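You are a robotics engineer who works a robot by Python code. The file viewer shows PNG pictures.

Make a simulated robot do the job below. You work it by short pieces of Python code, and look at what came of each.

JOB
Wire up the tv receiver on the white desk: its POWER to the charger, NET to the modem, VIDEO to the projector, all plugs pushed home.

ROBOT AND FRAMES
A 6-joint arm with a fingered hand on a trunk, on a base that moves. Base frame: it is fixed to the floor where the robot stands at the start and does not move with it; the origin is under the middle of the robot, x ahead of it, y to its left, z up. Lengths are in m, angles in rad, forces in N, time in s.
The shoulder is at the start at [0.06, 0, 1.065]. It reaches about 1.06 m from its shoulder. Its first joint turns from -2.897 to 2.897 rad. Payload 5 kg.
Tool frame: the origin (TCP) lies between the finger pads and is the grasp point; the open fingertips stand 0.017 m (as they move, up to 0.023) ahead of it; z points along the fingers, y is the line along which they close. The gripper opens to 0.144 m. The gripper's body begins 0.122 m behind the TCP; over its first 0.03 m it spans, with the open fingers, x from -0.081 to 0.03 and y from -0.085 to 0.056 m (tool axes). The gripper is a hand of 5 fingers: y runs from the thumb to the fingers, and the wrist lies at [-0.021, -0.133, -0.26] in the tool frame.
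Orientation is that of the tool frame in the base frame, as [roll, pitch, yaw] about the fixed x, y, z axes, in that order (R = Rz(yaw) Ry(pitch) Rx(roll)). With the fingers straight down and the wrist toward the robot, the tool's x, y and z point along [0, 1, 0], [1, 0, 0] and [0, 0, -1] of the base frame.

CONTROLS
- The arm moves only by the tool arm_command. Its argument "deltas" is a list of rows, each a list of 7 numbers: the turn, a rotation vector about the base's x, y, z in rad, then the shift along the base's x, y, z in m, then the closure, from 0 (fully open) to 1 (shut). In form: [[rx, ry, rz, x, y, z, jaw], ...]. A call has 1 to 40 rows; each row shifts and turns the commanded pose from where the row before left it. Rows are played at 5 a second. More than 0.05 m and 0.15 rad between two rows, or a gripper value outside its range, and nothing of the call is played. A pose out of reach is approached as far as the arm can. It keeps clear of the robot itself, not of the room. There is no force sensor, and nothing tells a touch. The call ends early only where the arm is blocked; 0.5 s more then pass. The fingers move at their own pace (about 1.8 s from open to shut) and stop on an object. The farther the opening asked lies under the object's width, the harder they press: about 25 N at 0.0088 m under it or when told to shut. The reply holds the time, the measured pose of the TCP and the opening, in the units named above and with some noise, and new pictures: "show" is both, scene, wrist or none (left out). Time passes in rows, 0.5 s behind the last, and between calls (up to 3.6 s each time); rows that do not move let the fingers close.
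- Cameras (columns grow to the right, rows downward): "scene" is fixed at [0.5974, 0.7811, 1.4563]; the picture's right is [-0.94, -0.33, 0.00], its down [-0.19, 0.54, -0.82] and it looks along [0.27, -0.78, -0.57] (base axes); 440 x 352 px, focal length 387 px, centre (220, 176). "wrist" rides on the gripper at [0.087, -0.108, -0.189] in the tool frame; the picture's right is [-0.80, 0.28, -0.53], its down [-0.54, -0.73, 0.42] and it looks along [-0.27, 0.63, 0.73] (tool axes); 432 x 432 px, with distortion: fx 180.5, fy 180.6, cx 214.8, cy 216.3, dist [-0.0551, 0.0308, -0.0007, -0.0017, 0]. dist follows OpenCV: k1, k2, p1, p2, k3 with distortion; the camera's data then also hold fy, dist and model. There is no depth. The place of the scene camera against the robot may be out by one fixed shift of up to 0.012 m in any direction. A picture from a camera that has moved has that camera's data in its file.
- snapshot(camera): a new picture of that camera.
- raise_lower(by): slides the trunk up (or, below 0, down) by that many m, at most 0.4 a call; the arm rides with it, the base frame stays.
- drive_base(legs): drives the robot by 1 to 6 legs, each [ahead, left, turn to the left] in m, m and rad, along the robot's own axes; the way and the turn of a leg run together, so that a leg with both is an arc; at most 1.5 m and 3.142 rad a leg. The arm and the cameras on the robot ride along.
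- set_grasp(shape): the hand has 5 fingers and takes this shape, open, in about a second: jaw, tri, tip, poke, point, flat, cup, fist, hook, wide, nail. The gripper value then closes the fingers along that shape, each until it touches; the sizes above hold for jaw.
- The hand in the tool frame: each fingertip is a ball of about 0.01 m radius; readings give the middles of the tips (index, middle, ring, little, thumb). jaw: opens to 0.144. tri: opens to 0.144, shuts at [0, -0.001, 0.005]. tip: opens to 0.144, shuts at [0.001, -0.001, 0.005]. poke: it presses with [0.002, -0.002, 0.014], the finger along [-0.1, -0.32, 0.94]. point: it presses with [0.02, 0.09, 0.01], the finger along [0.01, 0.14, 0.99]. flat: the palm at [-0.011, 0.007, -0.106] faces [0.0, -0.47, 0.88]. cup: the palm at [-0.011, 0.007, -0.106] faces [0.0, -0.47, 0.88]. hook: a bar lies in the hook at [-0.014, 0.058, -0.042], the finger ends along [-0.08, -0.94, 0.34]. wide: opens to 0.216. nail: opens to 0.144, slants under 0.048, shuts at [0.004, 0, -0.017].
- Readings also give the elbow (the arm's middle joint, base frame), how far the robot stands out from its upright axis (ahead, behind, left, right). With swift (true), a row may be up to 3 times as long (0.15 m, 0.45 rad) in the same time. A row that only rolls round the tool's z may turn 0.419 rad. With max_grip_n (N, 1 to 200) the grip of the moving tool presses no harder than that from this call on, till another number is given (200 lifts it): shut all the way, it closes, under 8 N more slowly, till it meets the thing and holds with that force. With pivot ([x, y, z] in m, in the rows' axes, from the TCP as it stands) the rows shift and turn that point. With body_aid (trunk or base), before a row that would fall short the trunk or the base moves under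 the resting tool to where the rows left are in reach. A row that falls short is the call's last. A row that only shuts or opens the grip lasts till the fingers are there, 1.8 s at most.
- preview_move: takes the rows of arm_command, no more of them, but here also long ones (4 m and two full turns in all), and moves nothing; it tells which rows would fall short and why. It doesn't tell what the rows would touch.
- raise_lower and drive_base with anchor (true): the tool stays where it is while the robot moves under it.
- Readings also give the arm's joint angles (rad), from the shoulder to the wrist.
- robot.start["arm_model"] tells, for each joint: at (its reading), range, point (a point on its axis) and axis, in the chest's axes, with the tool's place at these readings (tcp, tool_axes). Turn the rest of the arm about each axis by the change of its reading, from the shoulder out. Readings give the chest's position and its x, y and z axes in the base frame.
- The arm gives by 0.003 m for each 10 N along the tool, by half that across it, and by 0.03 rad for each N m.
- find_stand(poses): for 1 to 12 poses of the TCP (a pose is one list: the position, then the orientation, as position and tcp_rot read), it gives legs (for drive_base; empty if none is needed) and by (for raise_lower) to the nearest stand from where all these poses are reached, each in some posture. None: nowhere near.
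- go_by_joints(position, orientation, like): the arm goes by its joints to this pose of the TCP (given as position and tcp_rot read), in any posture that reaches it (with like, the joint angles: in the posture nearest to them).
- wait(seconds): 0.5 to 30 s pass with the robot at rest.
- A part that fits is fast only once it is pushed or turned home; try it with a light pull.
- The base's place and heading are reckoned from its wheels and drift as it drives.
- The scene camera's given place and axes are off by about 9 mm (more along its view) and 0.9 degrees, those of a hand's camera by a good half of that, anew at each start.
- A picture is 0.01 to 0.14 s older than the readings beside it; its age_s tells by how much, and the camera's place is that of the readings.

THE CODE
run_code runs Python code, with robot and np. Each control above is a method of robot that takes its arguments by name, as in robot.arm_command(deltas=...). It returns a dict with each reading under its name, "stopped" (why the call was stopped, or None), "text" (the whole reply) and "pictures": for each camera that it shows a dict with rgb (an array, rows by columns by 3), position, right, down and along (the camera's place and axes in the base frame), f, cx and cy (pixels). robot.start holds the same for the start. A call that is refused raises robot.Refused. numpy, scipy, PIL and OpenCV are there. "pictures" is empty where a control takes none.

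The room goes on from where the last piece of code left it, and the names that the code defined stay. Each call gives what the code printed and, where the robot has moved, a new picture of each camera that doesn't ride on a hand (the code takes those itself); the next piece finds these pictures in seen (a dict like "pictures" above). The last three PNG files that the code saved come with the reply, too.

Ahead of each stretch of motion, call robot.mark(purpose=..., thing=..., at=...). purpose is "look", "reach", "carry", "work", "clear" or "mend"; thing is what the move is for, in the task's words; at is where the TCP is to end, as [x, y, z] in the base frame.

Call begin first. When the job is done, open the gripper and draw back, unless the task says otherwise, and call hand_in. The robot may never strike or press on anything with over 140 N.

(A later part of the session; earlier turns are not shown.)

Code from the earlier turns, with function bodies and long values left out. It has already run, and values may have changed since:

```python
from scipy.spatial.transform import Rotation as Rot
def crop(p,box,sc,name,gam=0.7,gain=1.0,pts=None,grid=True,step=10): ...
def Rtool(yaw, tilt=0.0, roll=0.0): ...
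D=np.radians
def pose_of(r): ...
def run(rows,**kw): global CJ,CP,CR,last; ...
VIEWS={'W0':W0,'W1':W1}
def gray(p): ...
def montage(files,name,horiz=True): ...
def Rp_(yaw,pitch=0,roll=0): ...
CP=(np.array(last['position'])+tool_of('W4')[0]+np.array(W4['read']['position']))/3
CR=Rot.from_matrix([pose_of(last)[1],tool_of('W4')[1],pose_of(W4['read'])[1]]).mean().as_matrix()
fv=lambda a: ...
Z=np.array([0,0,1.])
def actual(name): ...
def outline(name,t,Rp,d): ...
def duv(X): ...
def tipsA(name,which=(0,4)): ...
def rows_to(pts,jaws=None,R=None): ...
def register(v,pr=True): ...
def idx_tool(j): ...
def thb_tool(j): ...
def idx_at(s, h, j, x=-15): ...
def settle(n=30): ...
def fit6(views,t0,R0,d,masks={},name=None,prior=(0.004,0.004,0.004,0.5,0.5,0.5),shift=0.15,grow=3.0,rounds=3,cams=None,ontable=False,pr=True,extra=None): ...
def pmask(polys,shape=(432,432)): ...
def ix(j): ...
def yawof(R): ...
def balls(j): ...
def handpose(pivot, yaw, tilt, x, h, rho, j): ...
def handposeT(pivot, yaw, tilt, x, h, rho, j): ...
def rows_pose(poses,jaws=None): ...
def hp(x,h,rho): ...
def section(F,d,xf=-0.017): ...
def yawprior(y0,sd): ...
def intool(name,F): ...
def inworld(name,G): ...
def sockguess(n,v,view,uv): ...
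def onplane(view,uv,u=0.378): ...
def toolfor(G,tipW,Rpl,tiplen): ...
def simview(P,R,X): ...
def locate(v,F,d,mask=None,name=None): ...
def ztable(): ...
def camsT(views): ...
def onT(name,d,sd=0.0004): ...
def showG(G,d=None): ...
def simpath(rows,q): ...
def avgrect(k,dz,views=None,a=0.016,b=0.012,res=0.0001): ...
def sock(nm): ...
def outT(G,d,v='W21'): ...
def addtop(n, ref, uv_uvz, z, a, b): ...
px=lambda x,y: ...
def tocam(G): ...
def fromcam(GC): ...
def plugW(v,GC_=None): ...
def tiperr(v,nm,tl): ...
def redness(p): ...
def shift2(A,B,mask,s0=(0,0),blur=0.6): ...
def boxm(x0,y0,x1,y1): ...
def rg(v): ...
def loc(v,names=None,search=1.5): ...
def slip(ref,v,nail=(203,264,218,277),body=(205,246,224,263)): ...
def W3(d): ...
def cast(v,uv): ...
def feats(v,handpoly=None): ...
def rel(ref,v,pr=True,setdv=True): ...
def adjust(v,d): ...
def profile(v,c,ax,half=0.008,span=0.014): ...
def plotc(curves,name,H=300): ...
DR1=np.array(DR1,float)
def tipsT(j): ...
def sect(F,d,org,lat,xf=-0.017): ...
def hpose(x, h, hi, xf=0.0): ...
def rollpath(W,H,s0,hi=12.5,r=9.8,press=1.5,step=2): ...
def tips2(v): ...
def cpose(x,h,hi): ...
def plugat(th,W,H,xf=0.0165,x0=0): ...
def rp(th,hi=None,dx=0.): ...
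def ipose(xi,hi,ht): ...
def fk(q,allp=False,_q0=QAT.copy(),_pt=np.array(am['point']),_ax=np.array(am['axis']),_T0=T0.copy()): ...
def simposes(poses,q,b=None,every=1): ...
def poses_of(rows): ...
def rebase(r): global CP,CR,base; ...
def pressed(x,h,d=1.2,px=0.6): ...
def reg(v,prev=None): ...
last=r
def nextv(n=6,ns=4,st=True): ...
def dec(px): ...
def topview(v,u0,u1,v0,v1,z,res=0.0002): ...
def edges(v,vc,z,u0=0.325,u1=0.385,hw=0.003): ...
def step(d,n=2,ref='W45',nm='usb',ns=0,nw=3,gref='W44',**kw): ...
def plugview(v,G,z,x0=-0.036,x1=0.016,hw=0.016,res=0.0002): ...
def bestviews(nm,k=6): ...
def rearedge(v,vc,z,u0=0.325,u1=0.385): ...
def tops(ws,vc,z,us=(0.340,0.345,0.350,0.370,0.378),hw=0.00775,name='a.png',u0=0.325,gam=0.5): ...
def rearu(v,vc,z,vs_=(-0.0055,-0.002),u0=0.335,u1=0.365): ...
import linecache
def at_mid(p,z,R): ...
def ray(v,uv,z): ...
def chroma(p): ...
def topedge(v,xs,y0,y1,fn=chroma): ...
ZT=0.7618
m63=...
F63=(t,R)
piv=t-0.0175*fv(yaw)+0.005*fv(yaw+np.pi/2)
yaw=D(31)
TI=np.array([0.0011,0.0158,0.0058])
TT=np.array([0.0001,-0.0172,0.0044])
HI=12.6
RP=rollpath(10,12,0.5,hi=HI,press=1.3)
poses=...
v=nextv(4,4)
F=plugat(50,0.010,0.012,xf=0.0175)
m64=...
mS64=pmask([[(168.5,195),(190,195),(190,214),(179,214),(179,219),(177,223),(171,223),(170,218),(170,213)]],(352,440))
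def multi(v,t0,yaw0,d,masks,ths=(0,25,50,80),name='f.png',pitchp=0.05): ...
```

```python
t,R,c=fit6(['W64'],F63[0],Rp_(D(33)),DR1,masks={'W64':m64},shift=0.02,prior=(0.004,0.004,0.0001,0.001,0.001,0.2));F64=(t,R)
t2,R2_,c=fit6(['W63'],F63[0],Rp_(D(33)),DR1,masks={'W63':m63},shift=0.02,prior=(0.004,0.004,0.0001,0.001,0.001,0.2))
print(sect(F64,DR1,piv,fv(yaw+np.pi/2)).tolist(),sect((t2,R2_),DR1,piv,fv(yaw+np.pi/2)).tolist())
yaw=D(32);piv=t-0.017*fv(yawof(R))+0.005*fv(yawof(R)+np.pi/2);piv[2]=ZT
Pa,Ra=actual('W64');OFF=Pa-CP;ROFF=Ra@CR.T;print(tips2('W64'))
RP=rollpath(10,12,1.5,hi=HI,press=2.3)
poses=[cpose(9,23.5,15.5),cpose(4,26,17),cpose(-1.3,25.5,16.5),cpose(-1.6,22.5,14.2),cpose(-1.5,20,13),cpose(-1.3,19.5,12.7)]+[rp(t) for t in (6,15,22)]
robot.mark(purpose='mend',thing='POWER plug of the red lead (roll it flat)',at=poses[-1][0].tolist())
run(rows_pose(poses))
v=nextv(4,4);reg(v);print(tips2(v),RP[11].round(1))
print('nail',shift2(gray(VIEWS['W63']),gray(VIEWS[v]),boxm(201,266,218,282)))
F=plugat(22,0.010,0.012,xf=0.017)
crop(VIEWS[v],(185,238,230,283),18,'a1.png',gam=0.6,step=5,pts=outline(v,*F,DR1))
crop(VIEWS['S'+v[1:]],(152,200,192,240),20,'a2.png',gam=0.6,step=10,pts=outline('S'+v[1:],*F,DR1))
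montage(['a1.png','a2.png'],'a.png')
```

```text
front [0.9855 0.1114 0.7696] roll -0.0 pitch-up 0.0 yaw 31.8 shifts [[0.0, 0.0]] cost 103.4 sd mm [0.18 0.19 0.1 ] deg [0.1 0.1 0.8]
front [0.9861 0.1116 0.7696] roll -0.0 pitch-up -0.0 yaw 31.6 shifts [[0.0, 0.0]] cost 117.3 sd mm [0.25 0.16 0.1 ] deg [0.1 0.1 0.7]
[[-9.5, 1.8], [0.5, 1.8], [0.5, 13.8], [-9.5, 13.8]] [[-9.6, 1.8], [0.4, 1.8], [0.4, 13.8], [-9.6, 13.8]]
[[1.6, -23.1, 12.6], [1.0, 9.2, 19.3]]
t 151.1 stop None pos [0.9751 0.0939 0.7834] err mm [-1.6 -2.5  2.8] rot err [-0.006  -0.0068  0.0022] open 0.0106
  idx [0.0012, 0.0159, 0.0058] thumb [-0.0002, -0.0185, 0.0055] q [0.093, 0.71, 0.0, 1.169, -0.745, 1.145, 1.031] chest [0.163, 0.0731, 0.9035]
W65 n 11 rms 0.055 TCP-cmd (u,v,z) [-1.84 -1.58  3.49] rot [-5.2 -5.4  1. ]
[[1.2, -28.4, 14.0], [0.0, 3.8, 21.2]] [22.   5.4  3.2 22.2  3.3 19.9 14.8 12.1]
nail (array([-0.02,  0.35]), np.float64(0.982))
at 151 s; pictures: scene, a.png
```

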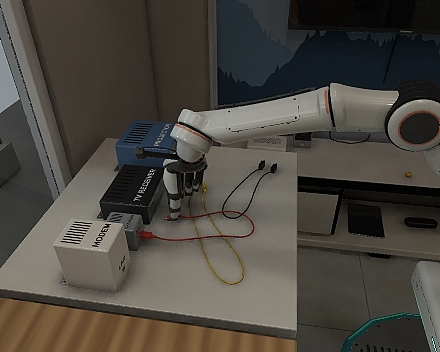

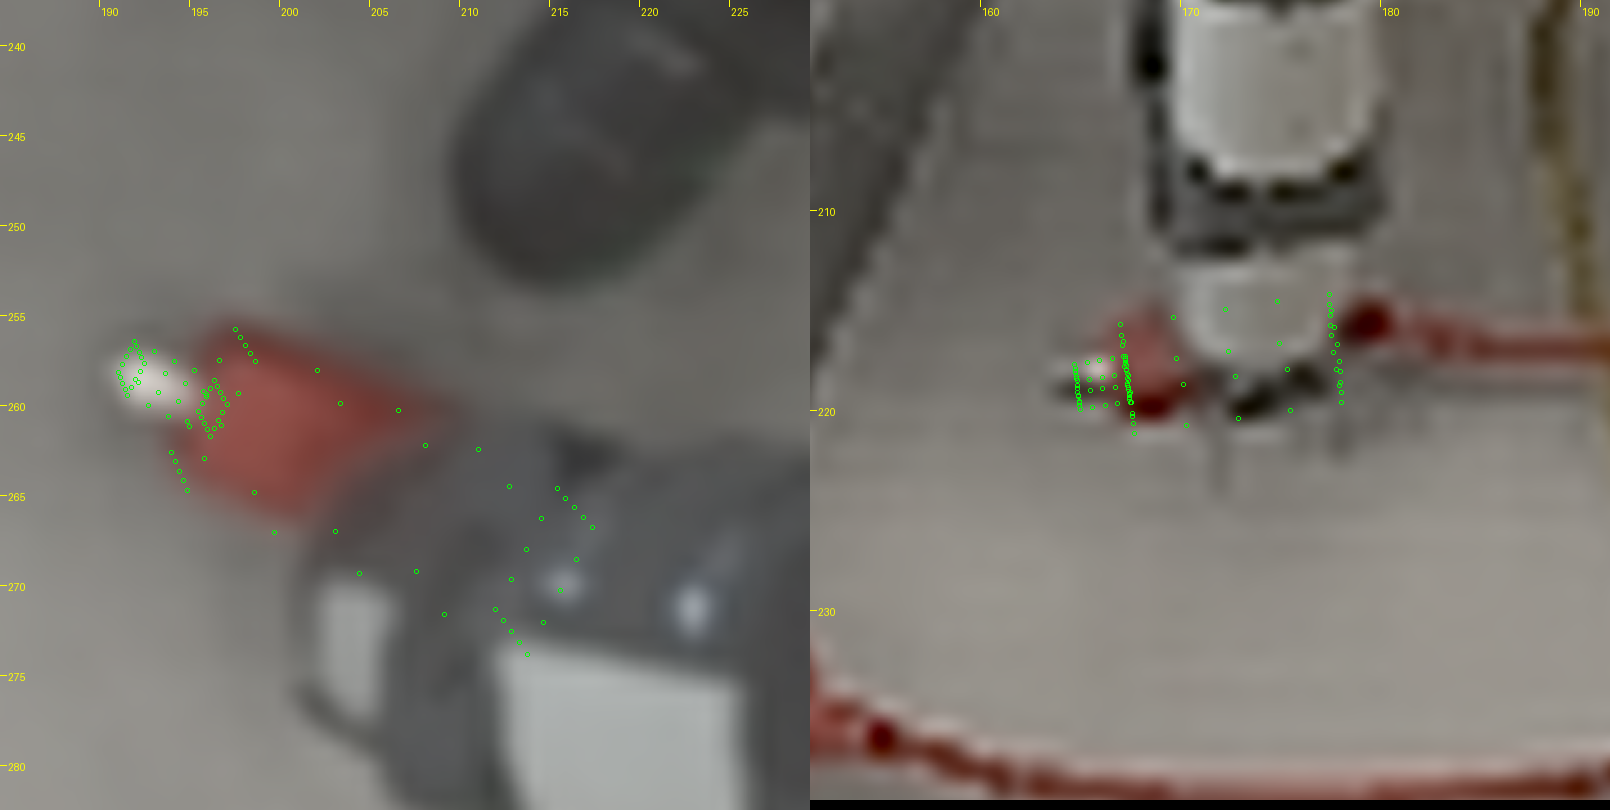

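```python
RP=rollpath(10,12,1.5,hi=HI,press=2.5);print(RP[10::3].round(1))
poses=[rp(t) for t in (29,37,45,52,58)]
robot.mark(purpose='work',thing='POWER plug of the red lead (roll it flat)',at=poses[-1][0].tolist())
run(rows_pose(poses))
v=nextv(4,4);reg(v);print(tips2(v),RP[29].round(1))
print('nail',shift2(gray(VIEWS['W63']),gray(VIEWS[v]),boxm(201,268,218,282)))
F=plugat(58,0.010,0.012,xf=0.017)
crop(VIEWS[v],(185,238,230,283),18,'a1.png',gam=0.6,step=5,pts=outline(v,*F,DR1))
crop(VIEWS['S'+v[1:]],(152,200,192,240),20,'a2.png',gam=0.6,step=10,pts=outline('S'+v[1:],*F,DR1))
montage(['a1.png','a2.png'],'a.png')
```

```text
[[20.   5.   2.7 22.2  2.8 19.7 14.8 12.5]
 [26.   6.1  4.1 22.3  4.1 19.8 14.9 11.3]
 [32.   7.1  5.5 22.3  5.5 19.8 14.8 10.1]
 [38.   8.1  7.  22.2  6.9 19.7 14.7  8.9]
 [44.   9.1  8.6 22.   8.3 19.5 14.4  7.9]
 [50.  10.  10.3 21.7  9.8 19.2 13.8  6.9]
 [56.  10.  12.  21.2 11.3 18.8 12.9  6. ]
 [62.  10.  13.6 20.5 12.7 18.2 11.6  5.3]
 [68.  10.  15.3 19.6 14.1 17.4 10.   4.7]
 [74.  10.  16.9 18.4 15.5 16.4  8.   4.2]
 [80.  10.  18.4 17.1 16.8 15.2  5.7  3.9]
 [86.  10.  19.8 15.6 18.  13.9  3.1  3.7]]
t 152.4 stop None pos [0.9724 0.1021 0.7811] err mm [ 0.2 -1.5  1.1] rot err [-0.0011  0.0019 -0.0024] open 0.013
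  idx [0.0012, 0.0159, 0.0058] thumb [-0.0001, -0.0171, 0.004] q [0.068, 0.691, 0.0, 1.21, -0.794, 1.127, 1.093] chest [0.1632, 0.0733, 0.9035]
W66 n 11 rms 0.036 TCP-cmd (u,v,z) [-1.17 -1.62  2.49] rot [-0.4  1.8  1.1]
[[1.8, -20.5, 12.8], [0.6, 12.0, 19.0]] [58.  10.  12.5 21.  11.7 18.6 12.5  5.7]
nail (array([0.33, 0.27]), np.float64(0.958))
at 152 s; pictures: scene, a.png
```

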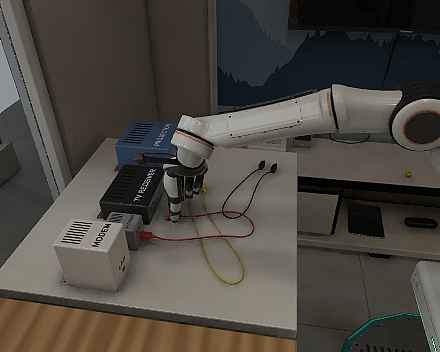

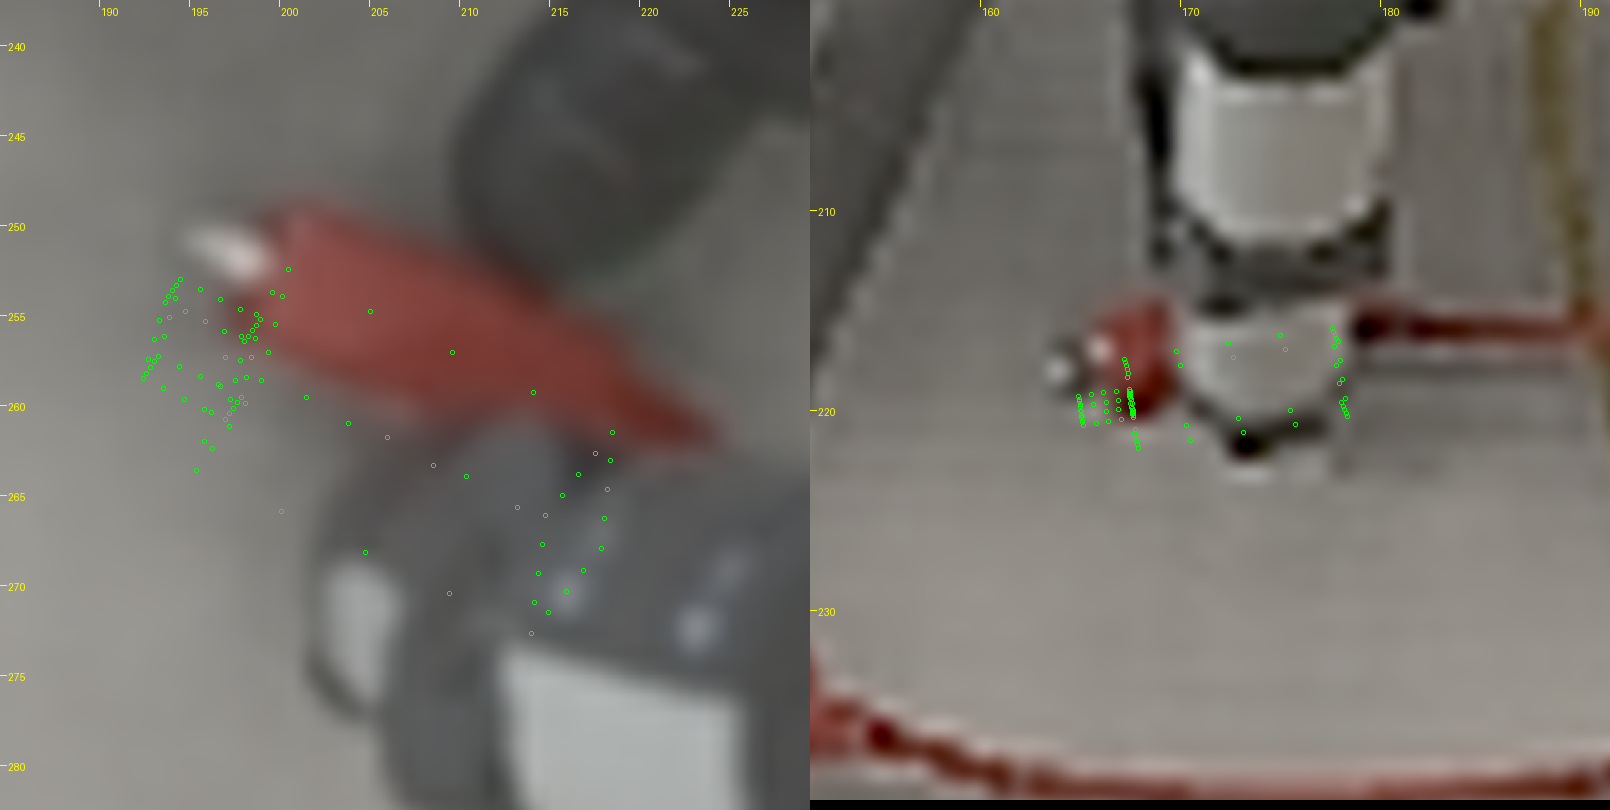

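```python
m66=pmask([[(199.5,290),(201,269),(203.5,264.3),(208,261.3),(213,260),(217,261.5),(240,262),(240,300)],[(209,235),(240,235),(240,252),(217,253.),(212,252.3),(209,250)]])
mS66=pmask([[(168.5,195),(190,195),(190,214),(179,214),(179,219),(177,224),(171,224),(170,218),(170,213)]],(352,440))
Fm=multi('W66',F64[0],yaw,DR1,{'W66':m66,'S66':mS66},ths=(0,30,60))
t,R,c=fit6(['W66'],F64[0],Rp_(D(31)),DR1,masks={'W66':m66},shift=0.02,prior=(0.004,0.004,0.0001,0.001,0.001,0.2));F66=(t,R);print(sect(F66,DR1,piv,fv(yaw+np.pi/2)).tolist(),(t-piv)@fv(yaw))
def rollpath2(W,H,x0,hi=12.6,r=9.8,press=2.3,step=2):
    out=[];a0=np.arcsin(x0/r);rho0=hpose(x0,H+r*np.cos(a0),hi)[2];dpsi=0
    for th in np.radians(np.arange(0,90.1,step)):
        for it in range(5):
            s=np.clip(r*(th-a0-dpsi),0,W);a=a0+dpsi+s/r
            c=np.array([-s*np.cos(th)+H*np.sin(th),s*np.sin(th)+H*np.cos(th)]);b=c+r*np.array([np.sin(a),np.cos(a)])
            dpsi=rho0-hpose(b[0],b[1],hi)[2]
        cm=b-press*c/np.linalg.norm(c)
        ix=b[0]-np.sqrt(np.linalg.norm(TT-TI)**2*1e6-(b[1]-hi)**2);p=np.array([ix,hi]);q=np.array([p[0]*np.cos(th)-p[1]*np.sin(th),p[0]*np.sin(th)+p[1]*np.cos(th)])
        gap=np.linalg.norm(q-np.clip(q,[-W,0],[0,H]))-9.2
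        out.append((np.degrees(th),s,b[0],b[1],cm[0],cm[1],np.degrees(rho0-dpsi),gap,np.degrees(np.arctan(s/H)),np.degrees(np.arctan2(*c))))
    return np.array(out)
TI=np.array([0.0011,0.0149,0.0058]);TT=np.array([0.0,-0.0163,0.0044])
print(rollpath2(10,12,2.6)[::3].round(1))
```

```text
front [0.9866 0.1109 0.7688] roll -11.6 pitch-up 4.4 yaw 29.9 shifts [[0.01, 0.0], [-0.04, 0.01]] cost 163.7 sd mm [0.17 0.35 0.66] deg [1.7 1.2 0.7]
     [[-11.6, 0.8], [-1.8, -1.2], [0.7, 10.5], [-9.1, 12.5]] front ahead 17.6
front [0.9872 0.1115 0.7681] roll -22.9 pitch-up 2.8 yaw 33.2 shifts [[-0.05, 0.01], [0.01, -0.08]] cost 159.6 sd mm [0.25 0.21 0.78] deg [1.6 1.6 0.6]
     [[-13.1, 1.9], [-3.9, -2.0], [0.7, 9.1], [-8.5, 12.9]] front ahead 18.5
front [0.9854 0.1128 0.7697] roll -24.1 pitch-up 7.3 yaw 39.7 shifts [[-0.02, 0.03], [-0.01, -0.09]] cost 187.2 sd mm [0.23 0.49 0.61] deg [1.2 1.2 0.7]
     [[-13.0, 2.3], [-3.8, -1.7], [0.8, 9.2], [-8.3, 13.2]] front ahead 17.7
front [0.9864 0.1113 0.7696] roll -0.0 pitch-up 0.0 yaw 25.4 shifts [[-0.0, -0.0]] cost 161.2 sd mm [0.14 0.17 0.1 ] deg [0.1 0.1 0.6]
[[-8.7, 1.8], [1.2, 1.8], [1.3, 13.8], [-8.7, 13.8]] 0.017733617762329828
[[ 0.   0.   2.6 21.4  2.6 19.1 14.2  8.2  0.   0. ]
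 [ 6.   0.   3.9 21.4  3.6 19.1 14.1  8.1  0.   6. ]
 [12.   0.   5.2 21.2  4.7 18.9 13.6  7.7  0.  12. ]
 [18.   0.2  6.5 20.8  5.8 18.6 13.   7.2  1.1 16.9]
 [24.   1.1  7.8 20.4  7.1 18.2 12.1  6.4  5.3 18.7]
 [30.   2.   9.2 19.9  8.4 17.7 11.2  5.5  9.4 20.6]
 [36.   2.8 10.5 19.3  9.6 17.2 10.1  4.5 13.3 22.7]
 [42.   3.6 11.9 18.6 10.9 16.6  8.9  3.6 16.9 25.1]
 [48.   4.4 13.2 17.9 12.2 15.8  7.5  2.8 20.3 27.7]
 [54.   5.2 14.6 17.  13.4 15.   5.8  2.2 23.3 30.7]
 [60.   5.9 15.9 16.  14.7 14.1  4.   1.7 26.1 33.9]
 [66.   6.5 17.3 14.8 15.9 13.   1.9  1.2 28.6 37.4]
 [72.   7.2 18.5 13.6 17.  11.8 -0.5  0.9 30.9 41.1]
 [78.   7.7 19.7 12.1 18.1 10.5 -3.2  0.7 32.8 45.2]
 [84.   8.3 20.8 10.5 19.1  9.  -6.1  0.5 34.5 49.5]
 [90.   8.7 21.8  8.7 19.9  7.4 -9.4  0.4 36.  54. ]]
at 152 s; pictures: f.png
```

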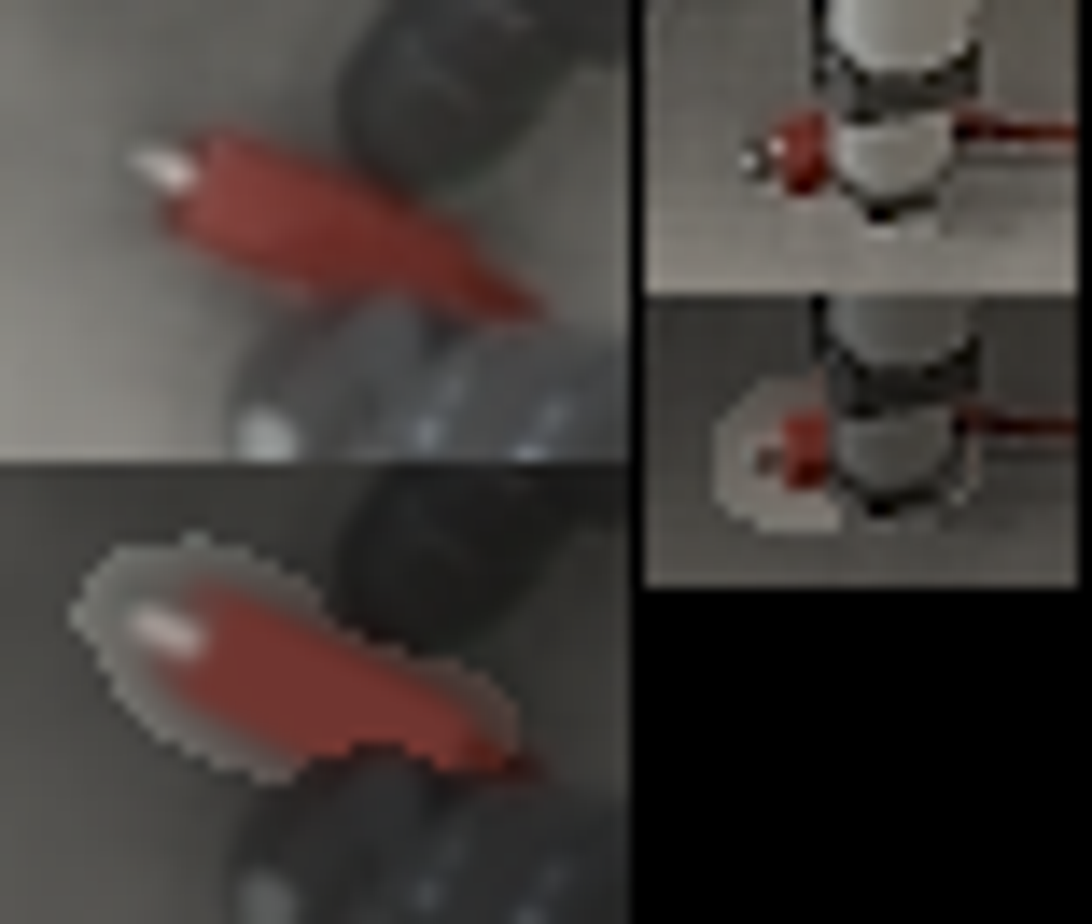

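```python
def botedge(v,xs,y0,y1,fn=chroma):
    C=fn(VIEWS[v]);o=[]
    for x in xs:
        c=C[y0:y1,x][::-1];h=(c.max()+c[0])/2;i=np.argmax(c>h);o.append((x,y1-1-(i-(c[i]-h)/(c[i]-c[i-1]))))
    return np.array(o)
l=fv(yaw+np.pi/2)
for w,xs,xb in (('W63',range(199,214,2),range(196,202)),('W64',range(203,218,2),range(200,205)),('W66',range(203,218,2),range(200,206))):
    X=ray(w,topedge(w,xs,244,262),0.7756);A=np.polyfit((X-piv)@fv(yaw),(X-piv)@l,1)
    Xb=ray(w,botedge(w,xb,252,265),0.7636)
    print(w,'yaw %.1f right-top edge at piv %.1f'%(np.degrees(yaw+np.arctan(A[0])),A[1]*1000),(((X-piv)@l)*1000).round(1),'left-bottom',(((Xb-piv)@l)*1000).round(1),(((Xb-piv)@fv(yaw))*1000).round(0))
```

```text
W63 yaw 38.0 right-top edge at piv -12.2 [-10.6 -11.  -11.2 -11.3 -11.6 -11.9 -12.3 -12.8] left-bottom [-1.3 -1.6 -1.8 -2.  -2.2 -2.5] [13. 11. 10.  9.  7.  6.]
W64 yaw 37.4 right-top edge at piv -12.1 [-10.4 -10.8 -11.1 -11.5 -11.6 -12.3 -11.9 -12.3] left-bottom [-1.5 -1.8 -2.1 -2.3 -2.6] [13. 12. 10.  9.  7.]
W66 yaw 37.4 right-top edge at piv -10.6 [ -8.8  -9.2  -9.4  -9.8 -10.5 -11.  -10.7 -10.3] left-bottom [-0.9 -1.2 -1.1 -1.3 -1.3 -1.6] [14. 12. 11.  9.  8.  6.]
at 152 s; pictures: none, as the robot has not moved
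```

```python
Pa,Ra=actual('W66');OFF=Pa-CP;OFF[2]=0.0022;ROFF=Rot.from_rotvec(0.5*(Rot.from_matrix(Ra@CR.T).as_rotvec()+Rot.from_matrix(ROFF).as_rotvec())).as_matrix()
piv=piv+0.0003*l;yaw=D(32)
JR=0.932;RP=rollpath2(10,12,2.2,hi=HI,press=2.3);print(RP[30:41:2].round(1))
poses=[cpose(11,23.5,15.5),cpose(6.5,26,17),cpose(2.6,25.8,16.8),cpose(2.2,24.5,15.7),cpose(2.2,22.3,14.2),cpose(2.2,20.2,13),cpose(2.2,19.3,12.7)]
poses+=[rp(t) for t in (7,16,25,34,43,51,58)]+[rp(64,12.5),rp(69,12.3),rp(73,12.1)]
robot.mark(purpose='mend',thing='POWER plug of the red lead (roll it flat)',at=poses[-1][0].tolist())
run(rows_pose(poses,[JR]*len(poses)))
v=nextv(3,3);reg(v);print(tips2(v))
print('nail',shift2(gray(VIEWS['W63']),gray(VIEWS[v]),boxm(201,268,218,282)))
F=plugat(73,0.010,0.012,xf=0.0175)
crop(VIEWS[v],(185,238,230,283),18,'a1.png',gam=0.6,step=5,pts=outline(v,*F,DR1))
crop(VIEWS['S'+v[1:]],(152,200,192,240),20,'a2.png',gam=0.6,step=10,pts=outline('S'+v[1:],*F,DR1))
montage(['a1.png','a2.png'],'a.png')
```

```text
[[60.   6.4 15.7 16.4 14.5 14.5  4.8  1.9 28.1 31.9]
 [64.   6.9 16.6 15.7 15.3 13.8  3.5  1.5 29.8 34.2]
 [68.   7.3 17.5 14.9 16.1 13.1  2.   1.3 31.3 36.7]
 [72.   7.7 18.4 14.1 16.9 12.3  0.4  1.1 32.7 39.3]
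 [76.   8.1 19.2 13.1 17.7 11.4 -1.3  0.9 34.  42. ]
 [80.   8.5 20.  12.1 18.4 10.5 -3.1  0.7 35.2 44.8]]
t 156.3 stop None pos [0.9666 0.1082 0.7787] err mm [-1.5 -1.   2. ] rot err [ 0.0012 -0.001  -0.0021] open 0.0119
  idx [0.0011, 0.0144, 0.0059] thumb [-0.0001, -0.0171, 0.004] q [-0.01, 0.639, 0.0, 1.36, -1.059, 1.052, 1.386] chest [0.163, 0.0733, 0.9035]
W67 n 13 rms 0.079 TCP-cmd (u,v,z) [-1.79 -1.94  3.31] rot [ 1.4 -0.9 -3.2]
[[0.5, -14.2, 13.2], [-0.6, 17.0, 13.2]]
nail (array([ 0.58, -0.18]), np.float64(0.95))
at 156 s; pictures: scene, a.png
```

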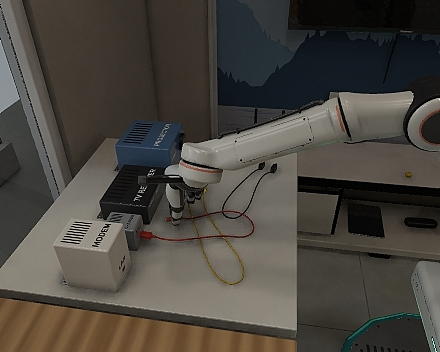

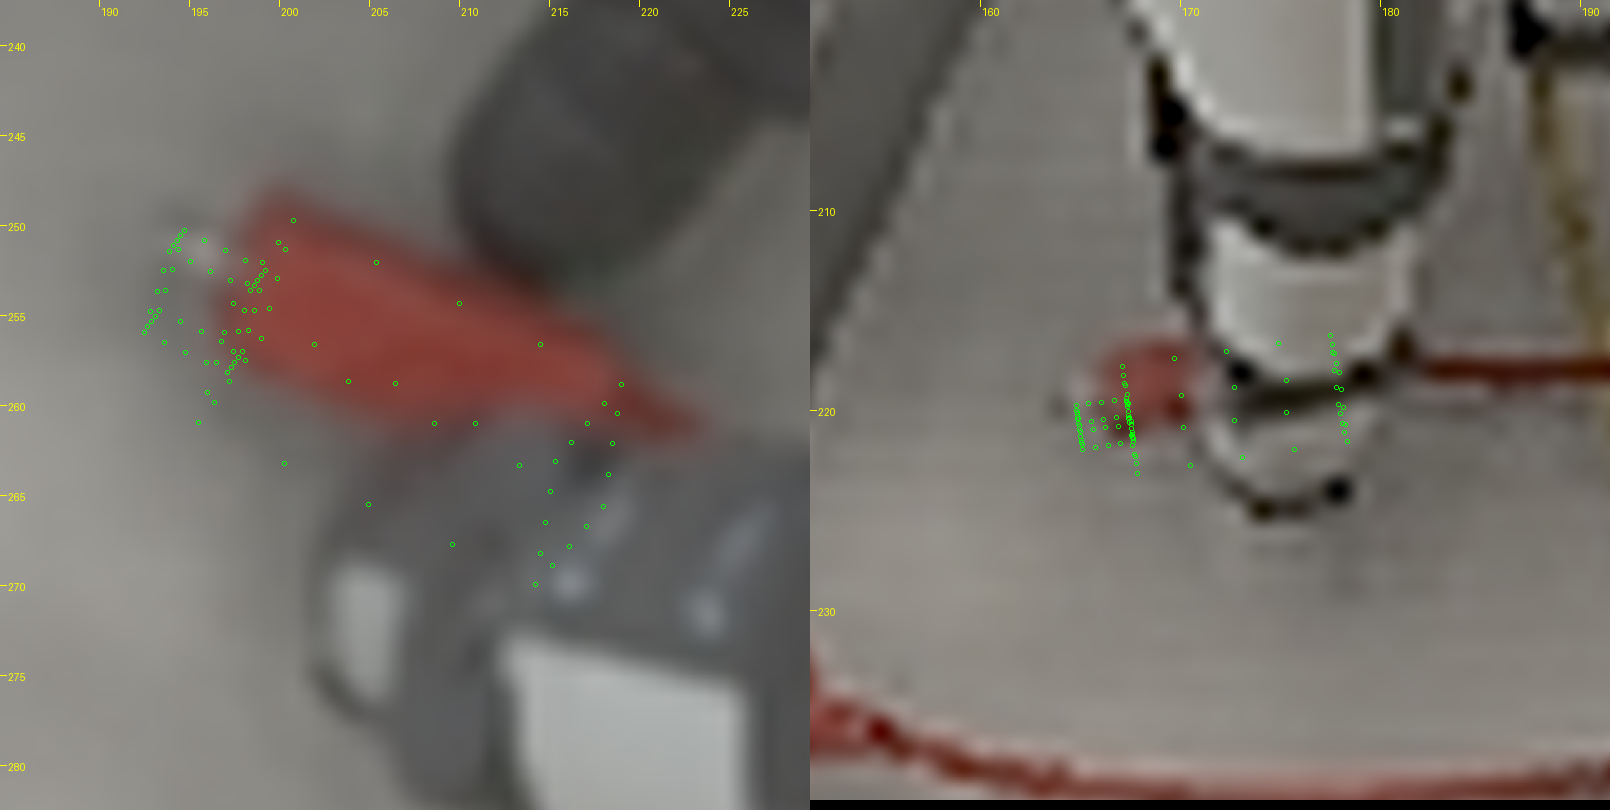

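```python
m67=pmask([[(199.5,290),(201,269),(203.5,264.3),(208,261.3),(213,260.3),(217,261.5),(240,262),(240,300)],[(209,235),(240,235),(240,252),(217,253.3),(212,252.8),(209,250)]])
mS67=pmask([[(169.5,195),(190,195),(190,230),(171,230),(171,218),(170,214)]],(352,440))
Fm=multi('W67',F66[0]+0.006*l,yaw,DR1,{'W67':m67,'S67':mS67},ths=(0,25,50,75))
fs=[]
for w in ('W60','W62','W64','W66','W67','W19','W18','W34'):
    crop(VIEWS[w],(188,242,226,268),10,w+'.png',gam=0.6,grid=False);fs.append(w+'.png')
montage(fs[:4],'b1.png');montage(fs[4:],'b2.png');montage(['b1.png','b2.png'],'b.png',False)
```

```text
front [0.9847 0.1191 0.7705] roll -34.7 pitch-up -2.2 yaw 34.0 shifts [[0.0, 0.02], [-0.02, -0.03]] cost 66.1 sd mm [0.31 0.57 0.86] deg [2.  1.5 0.7]
     [[-6.5, 7.2], [1.7, 1.5], [8.5, 11.4], [0.3, 17.1]] front ahead 20.4
front [0.9846 0.1189 0.7703] roll -35.0 pitch-up -3.0 yaw 33.4 shifts [[-0.0, 0.02], [-0.03, -0.03]] cost 64.4 sd mm [0.35 0.25 1.22] deg [2.1 2.1 0.7]
     [[-6.5, 7.4], [1.7, 1.6], [8.6, 11.4], [0.4, 17.2]] front ahead 20.3
front [0.9846 0.1188 0.7702] roll -35.6 pitch-up -3.3 yaw 33.3 shifts [[-0.01, 0.02], [-0.03, -0.03]] cost 65.2 sd mm [0.37 0.41 1.15] deg [2.1 2.1 0.8]
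     [[-6.6, 7.4], [1.6, 1.6], [8.6, 11.4], [0.4, 17.2]] front ahead 20.2
front [0.9846 0.1189 0.7704] roll -35.8 pitch-up -3.3 yaw 33.3 shifts [[-0.01, 0.02], [-0.03, -0.03]] cost 67.3 sd mm [0.37 0.84 0.92] deg [2.  2.1 1.2]
     [[-6.5, 7.6], [1.6, 1.8], [8.6, 11.5], [0.5, 17.3]] front ahead 20.2
at 156 s; pictures: f.png, b.png
```

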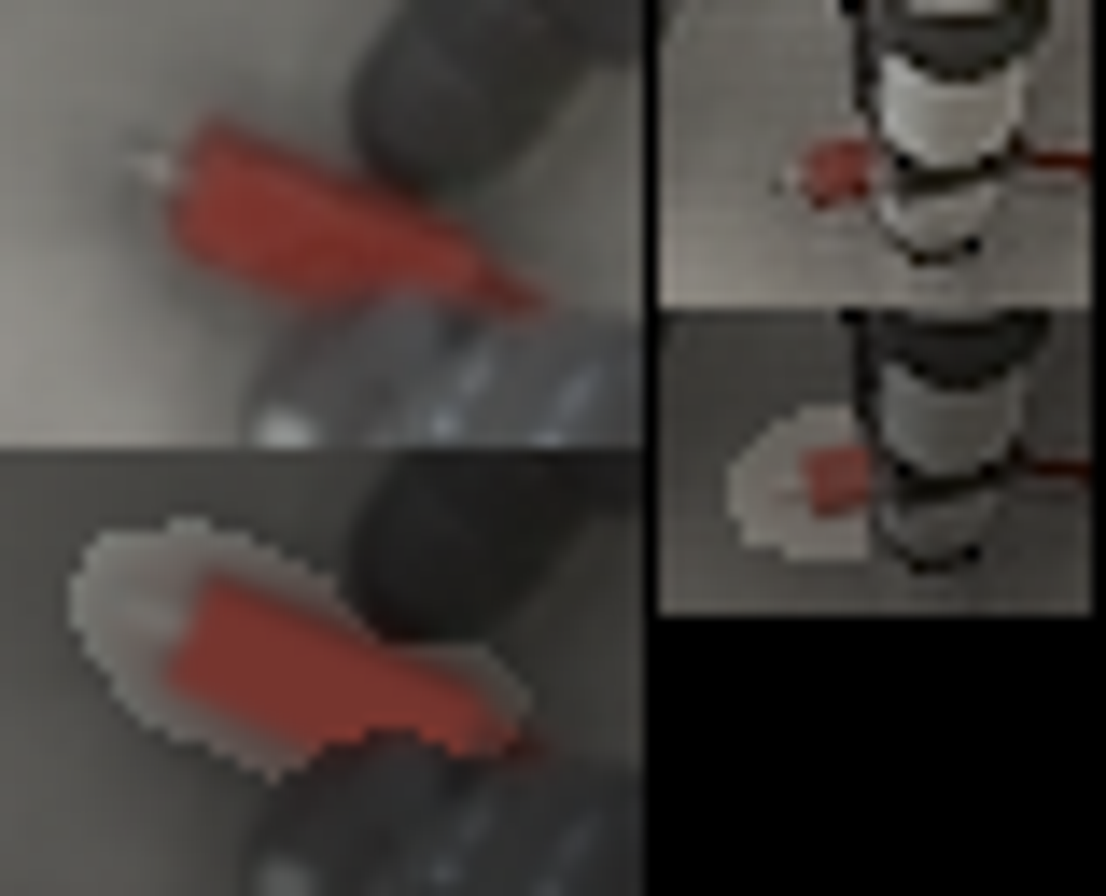

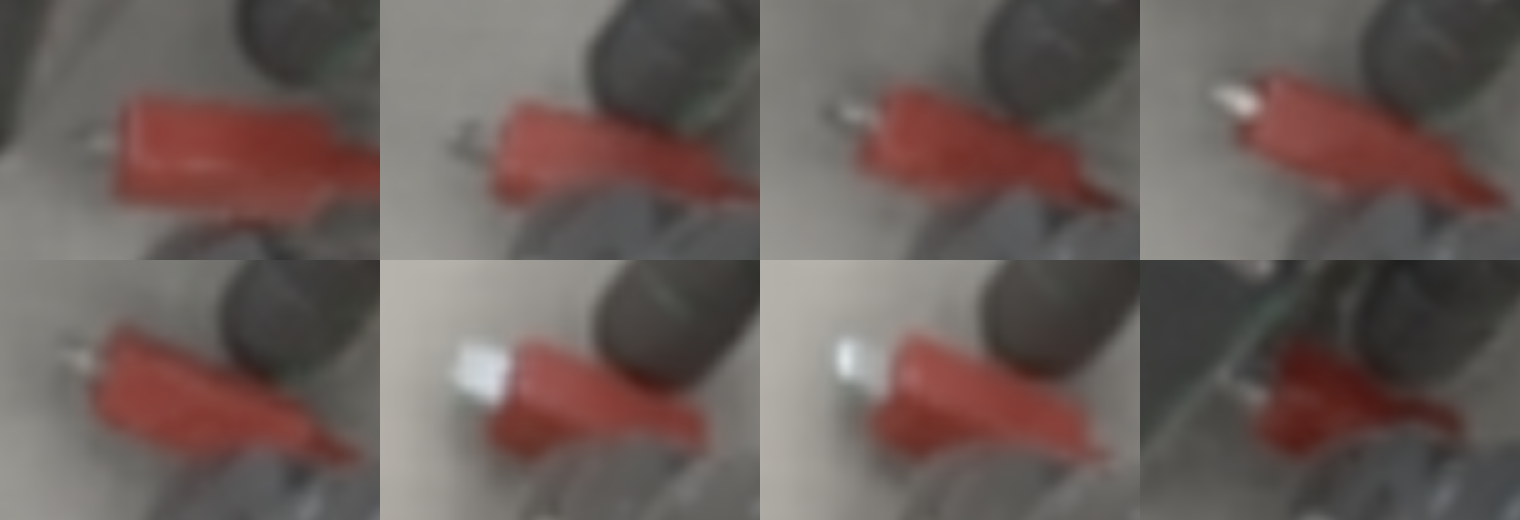

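```python
Pa,Ra=actual('W67');OFF=Pa-CP;OFF[2]=0.0025;ROFF=Ra@CR.T
poses=[cpose(14.5,15,15),cpose(12.5,19.5,19.5),cpose(12,25,25.5),cpose(12.5,29,30.5)]
robot.mark(purpose='mend',thing='POWER plug of the red lead (tip it flat to the other side)',at=poses[-1][0].tolist())
run(rows_pose(poses))
run([[0,0,0,0,0,0,1.0]],max_grip_n=10)
v=nextv(4,4);reg(v);print(((tipsA(v)-piv)@np.c_[fv(yaw),l,Z]*1000).round(1).tolist())
crop(VIEWS[v],(180,238,230,288),16,'a1.png',gam=0.6,step=5,pts=outline(v,*plugat(0,0.010,0.012,xf=0.019),DR1))
crop(VIEWS['S'+v[1:]],(152,200,192,240),20,'a2.png',gam=0.6,step=10,pts=outline('S'+v[1:],*plugat(0,0.010,0.012,xf=0.019),DR1))
montage(['a1.png','a2.png'],'a.png')
```

```text
t 157.6 stop None pos [0.9685 0.1033 0.7959] err mm [-2.4 -2.7  1.8] rot err [ 0.0018 -0.0051  0.0027] open 0.0095
  idx [0.0007, 0.0146, 0.0051] thumb [0.0006, -0.016, 0.004] q [-0.019, 0.616, 0.0, 1.372, -1.119, 1.059, 1.41] chest [0.163, 0.0733, 0.9035]
t 158.5 stop None pos [0.9685 0.1034 0.7957] err mm [-2.4 -2.6  1.6] rot err [ 0.0007 -0.0034  0.0027] open 0.0
  idx [0.0011, 0.0075, 0.0069] thumb [-0.0006, -0.0097, 0.0043] q [-0.019, 0.616, 0.0, 1.372, -1.119, 1.059, 1.408] chest [0.163, 0.0733, 0.9035]
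W68 n 13 rms 0.169 TCP-cmd (u,v,z) [-2.14 -2.7   2.85] rot [ 1.7 -2.5  2.1]
[[0.9, -12.0, 29.1], [-1.3, 5.3, 29.9]]
at 159 s; pictures: scene, a.png
```

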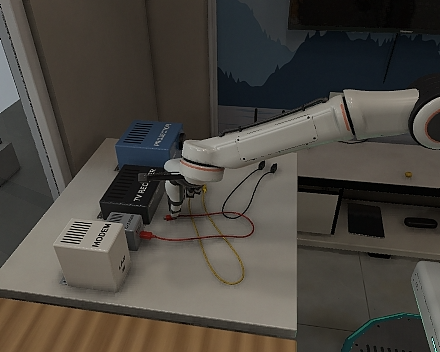

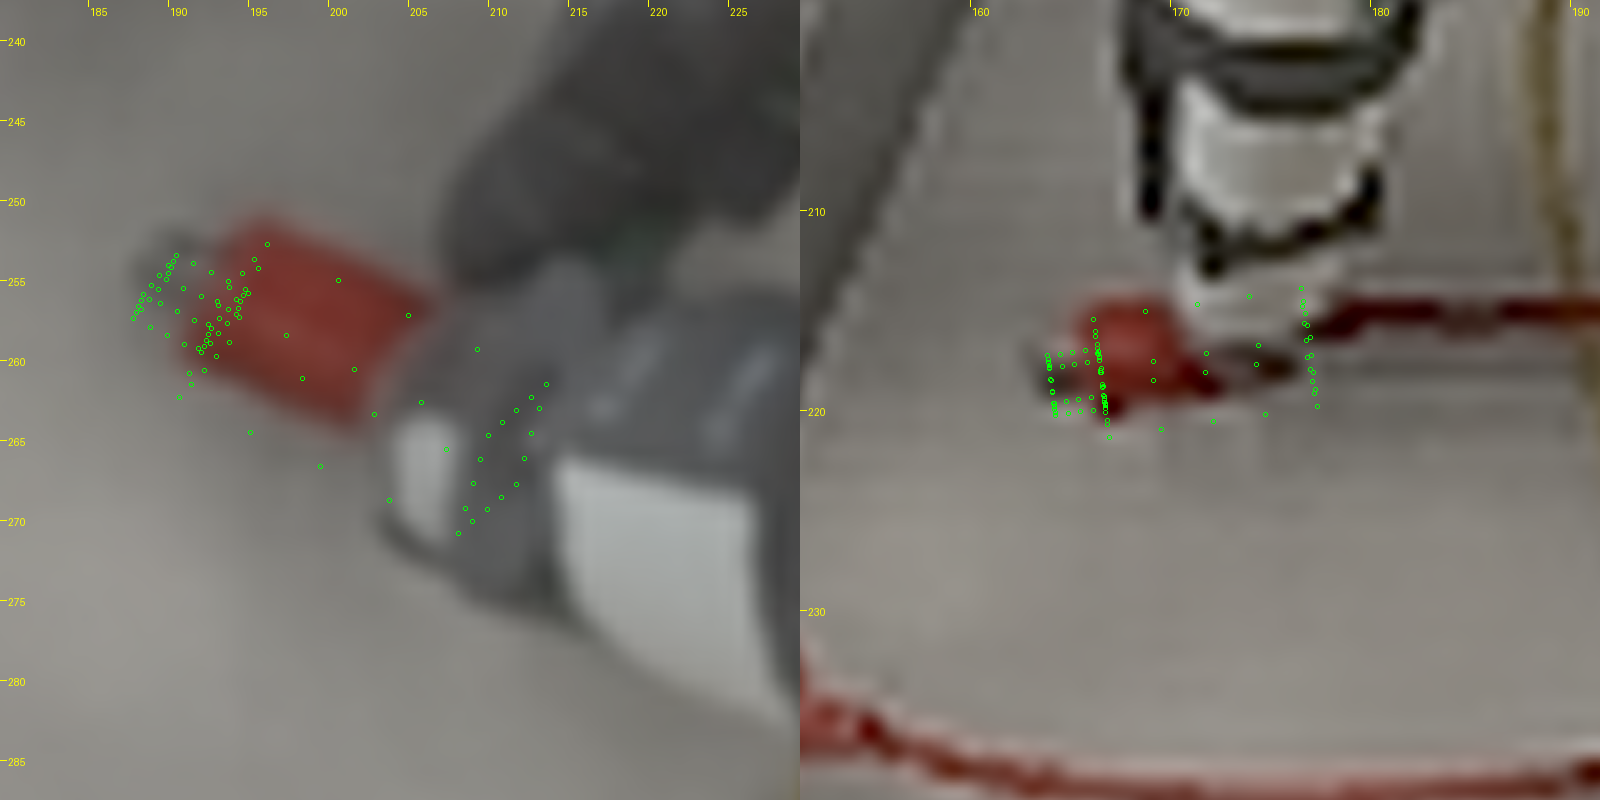

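```python
m68=pmask([[(201,290),(201.5,266),(203,261),(206,256.5),(206,250),(210,240),(240,240),(240,300)]])
mS68=pmask([[(168.5,195),(190,195),(190,219),(177,219),(177,217.5),(171,217.5),(169.5,214)]],(352,440))
t,R,c=fit6(['W68','S68'],plugat(0,0.010,0.012,xf=0.019,x0=-0.002)[0]+Z*0.0018,Rp_(yaw),DR1,masks={'W68':m68,'S68':mS68},shift=0.1,prior=(0.004,0.004,0.002,0.01,0.01,0.2),name='f.png');F68=(t,R)
print(sect(F68,DR1,piv,l).tolist(),(t-piv)@fv(yaw),duv(t))
X=ray('W68',topedge('W68',range(197,205),246,262),0.7756);print((((X-piv)@l)*1000).round(1),(((X-piv)@fv(yaw))*1000).round(0))
X=ray('W68',botedge('W68',range(193,201),255,269),0.7636);print((((X-piv)@l)*1000).round(1),(((X-piv)@fv(yaw))*1000).round(0))
```

```text
front [0.9899 0.1121 0.7683] roll -0.5 pitch-up 0.1 yaw 36.1 shifts [[-0.03, 0.0], [0.01, -0.05]] cost 53.7 sd mm [0.29 0.53 0.77] deg [0.6 0.5 1. ]
[[-13.4, 0.5], [-3.4, 0.4], [-3.3, 12.4], [-13.3, 12.5]] 0.021143809471295044 [0.34168212 0.39289035 0.76830189]
[-10.6 -10.8 -10.9 -11.  -11.3 -11.3 -11.4 -11.3] [19. 17. 16. 14. 13. 11. 10.  8.]
[-2.7 -3.1 -3.1 -3.3 -3.2 -3.3 -3.5 -3.8] [17. 16. 14. 13. 11. 10.  8.  7.]
at 159 s; pictures: f.png
```

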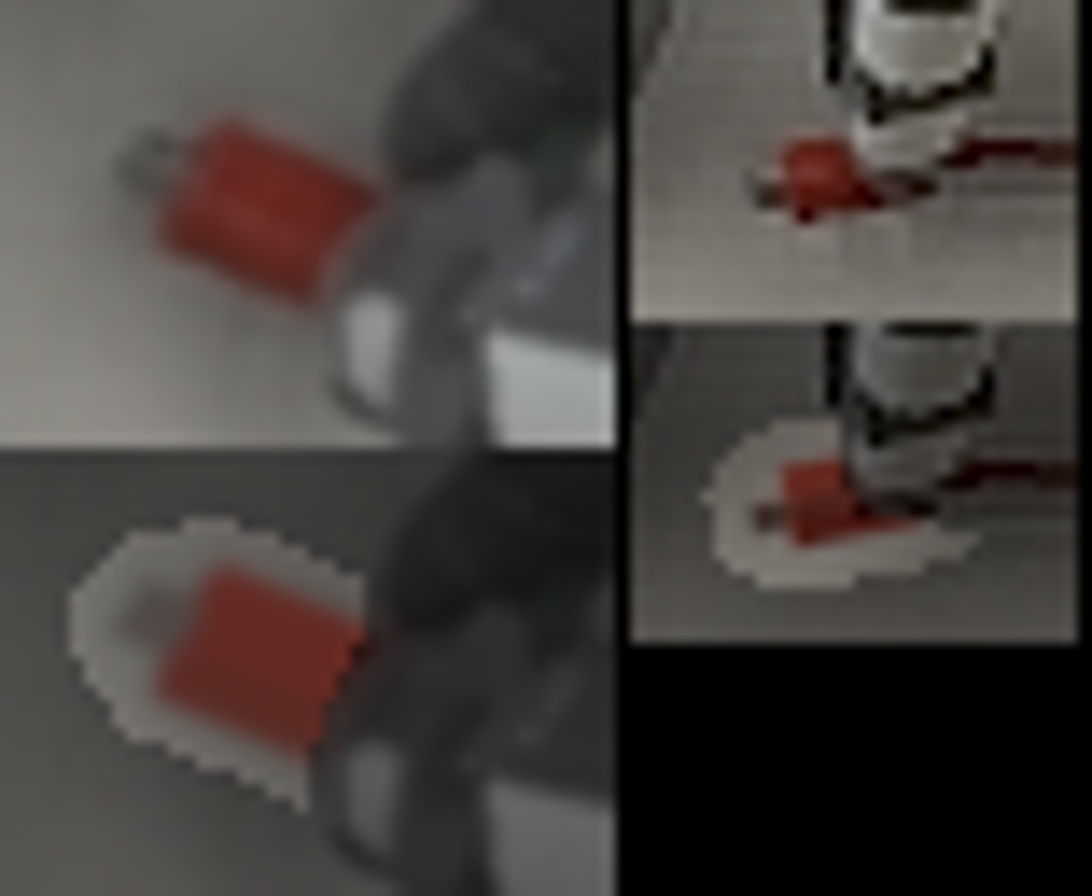

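```python
from scipy.optimize import brentq
Pa,Ra=actual('W68');OFF=Pa-CP;ROFF=Ra@CR.T
TI=np.array([0.0011,0.0076,0.0066]);TT=np.array([-0.0004,-0.0097,0.0043])
pr=piv+0.005*fv(yaw)-0.0126*l;yaw=D(34.5);l=fv(yaw+np.pi/2);TILT=D(8)   # right bottom edge, 16 mm behind the front
def rpose(x,h,lam,which='i'):
    dd=np.linalg.norm(TT-TI);rho=brentq(lambda r:(Rtool(yaw,TILT,r)@(TT-TI))[2]-dd*np.sin(D(lam)),-1,1);R=Rtool(yaw,TILT,rho)
    return pr-l*x/1000+Z*h/1000-R@(TI if which=='i' else TT)-OFF,ROFF.T@R
def tipsR(v): P,R=actual(v);return ((np.array([P+R@TI,P+R@TT])-pr)@np.c_[fv(yaw),-l,Z]*1000).round(1).tolist()
def plugR(th,W=0.010,H=0.012,xf=0.016,x0=0):
    th=D(th);c=np.array([-W/2*np.cos(th)+H/2*np.sin(th),W/2*np.sin(th)+H/2*np.cos(th)])
    return pr+fv(yaw)*xf-l*(c[0]+x0)+Z*(c[1]+0.0018),Rp_(yaw,0,th)
def lead(th,x0=1.8,r=9,W=10,H=12,press=2.3):
    th=D(th);a0=np.arcsin(x0/r);s=max(0,r*(th-a0));a=a0+s/r
    c=np.array([-s*np.cos(th)+H*np.sin(th),s*np.sin(th)+H*np.cos(th)]);b=c+r*np.array([np.sin(a),np.cos(a)])-press*c/np.linalg.norm(c);return b[0],b[1]+0.8
print(tipsR('W68'),[np.round(lead(t),1) for t in (0,10,20,32)])
poses=[rpose(1.3,27,4),rpose(1.8,24,5),rpose(1.8,21.5,5),rpose(*lead(0),5)]+[rpose(*lead(t),5) for t in (5,14,23,31)]
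robot.mark(purpose='mend',thing='POWER plug of the red lead (tip it flat to the other side)',at=poses[-1][0].tolist())
run(rows_pose(poses))
v=nextv(3,3);reg(v);print(tipsR(v))
crop(VIEWS[v],(180,238,230,288),16,'a1.png',gam=0.6,step=5,pts=outline(v,*plugR(31),DR1))
crop(VIEWS['S'+v[1:]],(152,195,192,235),20,'a2.png',gam=0.6,step=10,pts=outline('S'+v[1:],*plugR(31),DR1))
montage(['a1.png','a2.png'],'a.png')
```

```text
[[-4.1, -0.7, 29.4], [-5.3, -18.2, 30.0]] [array([ 1.8, 19.3]), array([ 3.5, 19.2]), array([ 5.4, 18.8]), array([ 7.7, 18.1])]
t 160.7 stop None pos [0.9772 0.1004 0.786 ] err mm [-1.8 -0.6  2.7] rot err [-0.004  -0.002  -0.0041] open 0.0
  idx [0.0029, 0.0022, 0.0045] thumb [-0.0001, -0.0147, 0.0046] q [0.012, 0.648, 0.0, 1.326, -1.025, 1.028, 1.312] chest [0.1629, 0.0732, 0.9035]
W69 n 12 rms 0.099 TCP-cmd (u,v,z) [-2.25 -1.67  3.94] rot [-3.6 -0.5 -3.3]
[[0.2, 6.6, 19.3], [-1.5, -10.8, 20.7]]
at 161 s; pictures: scene, a.png
```

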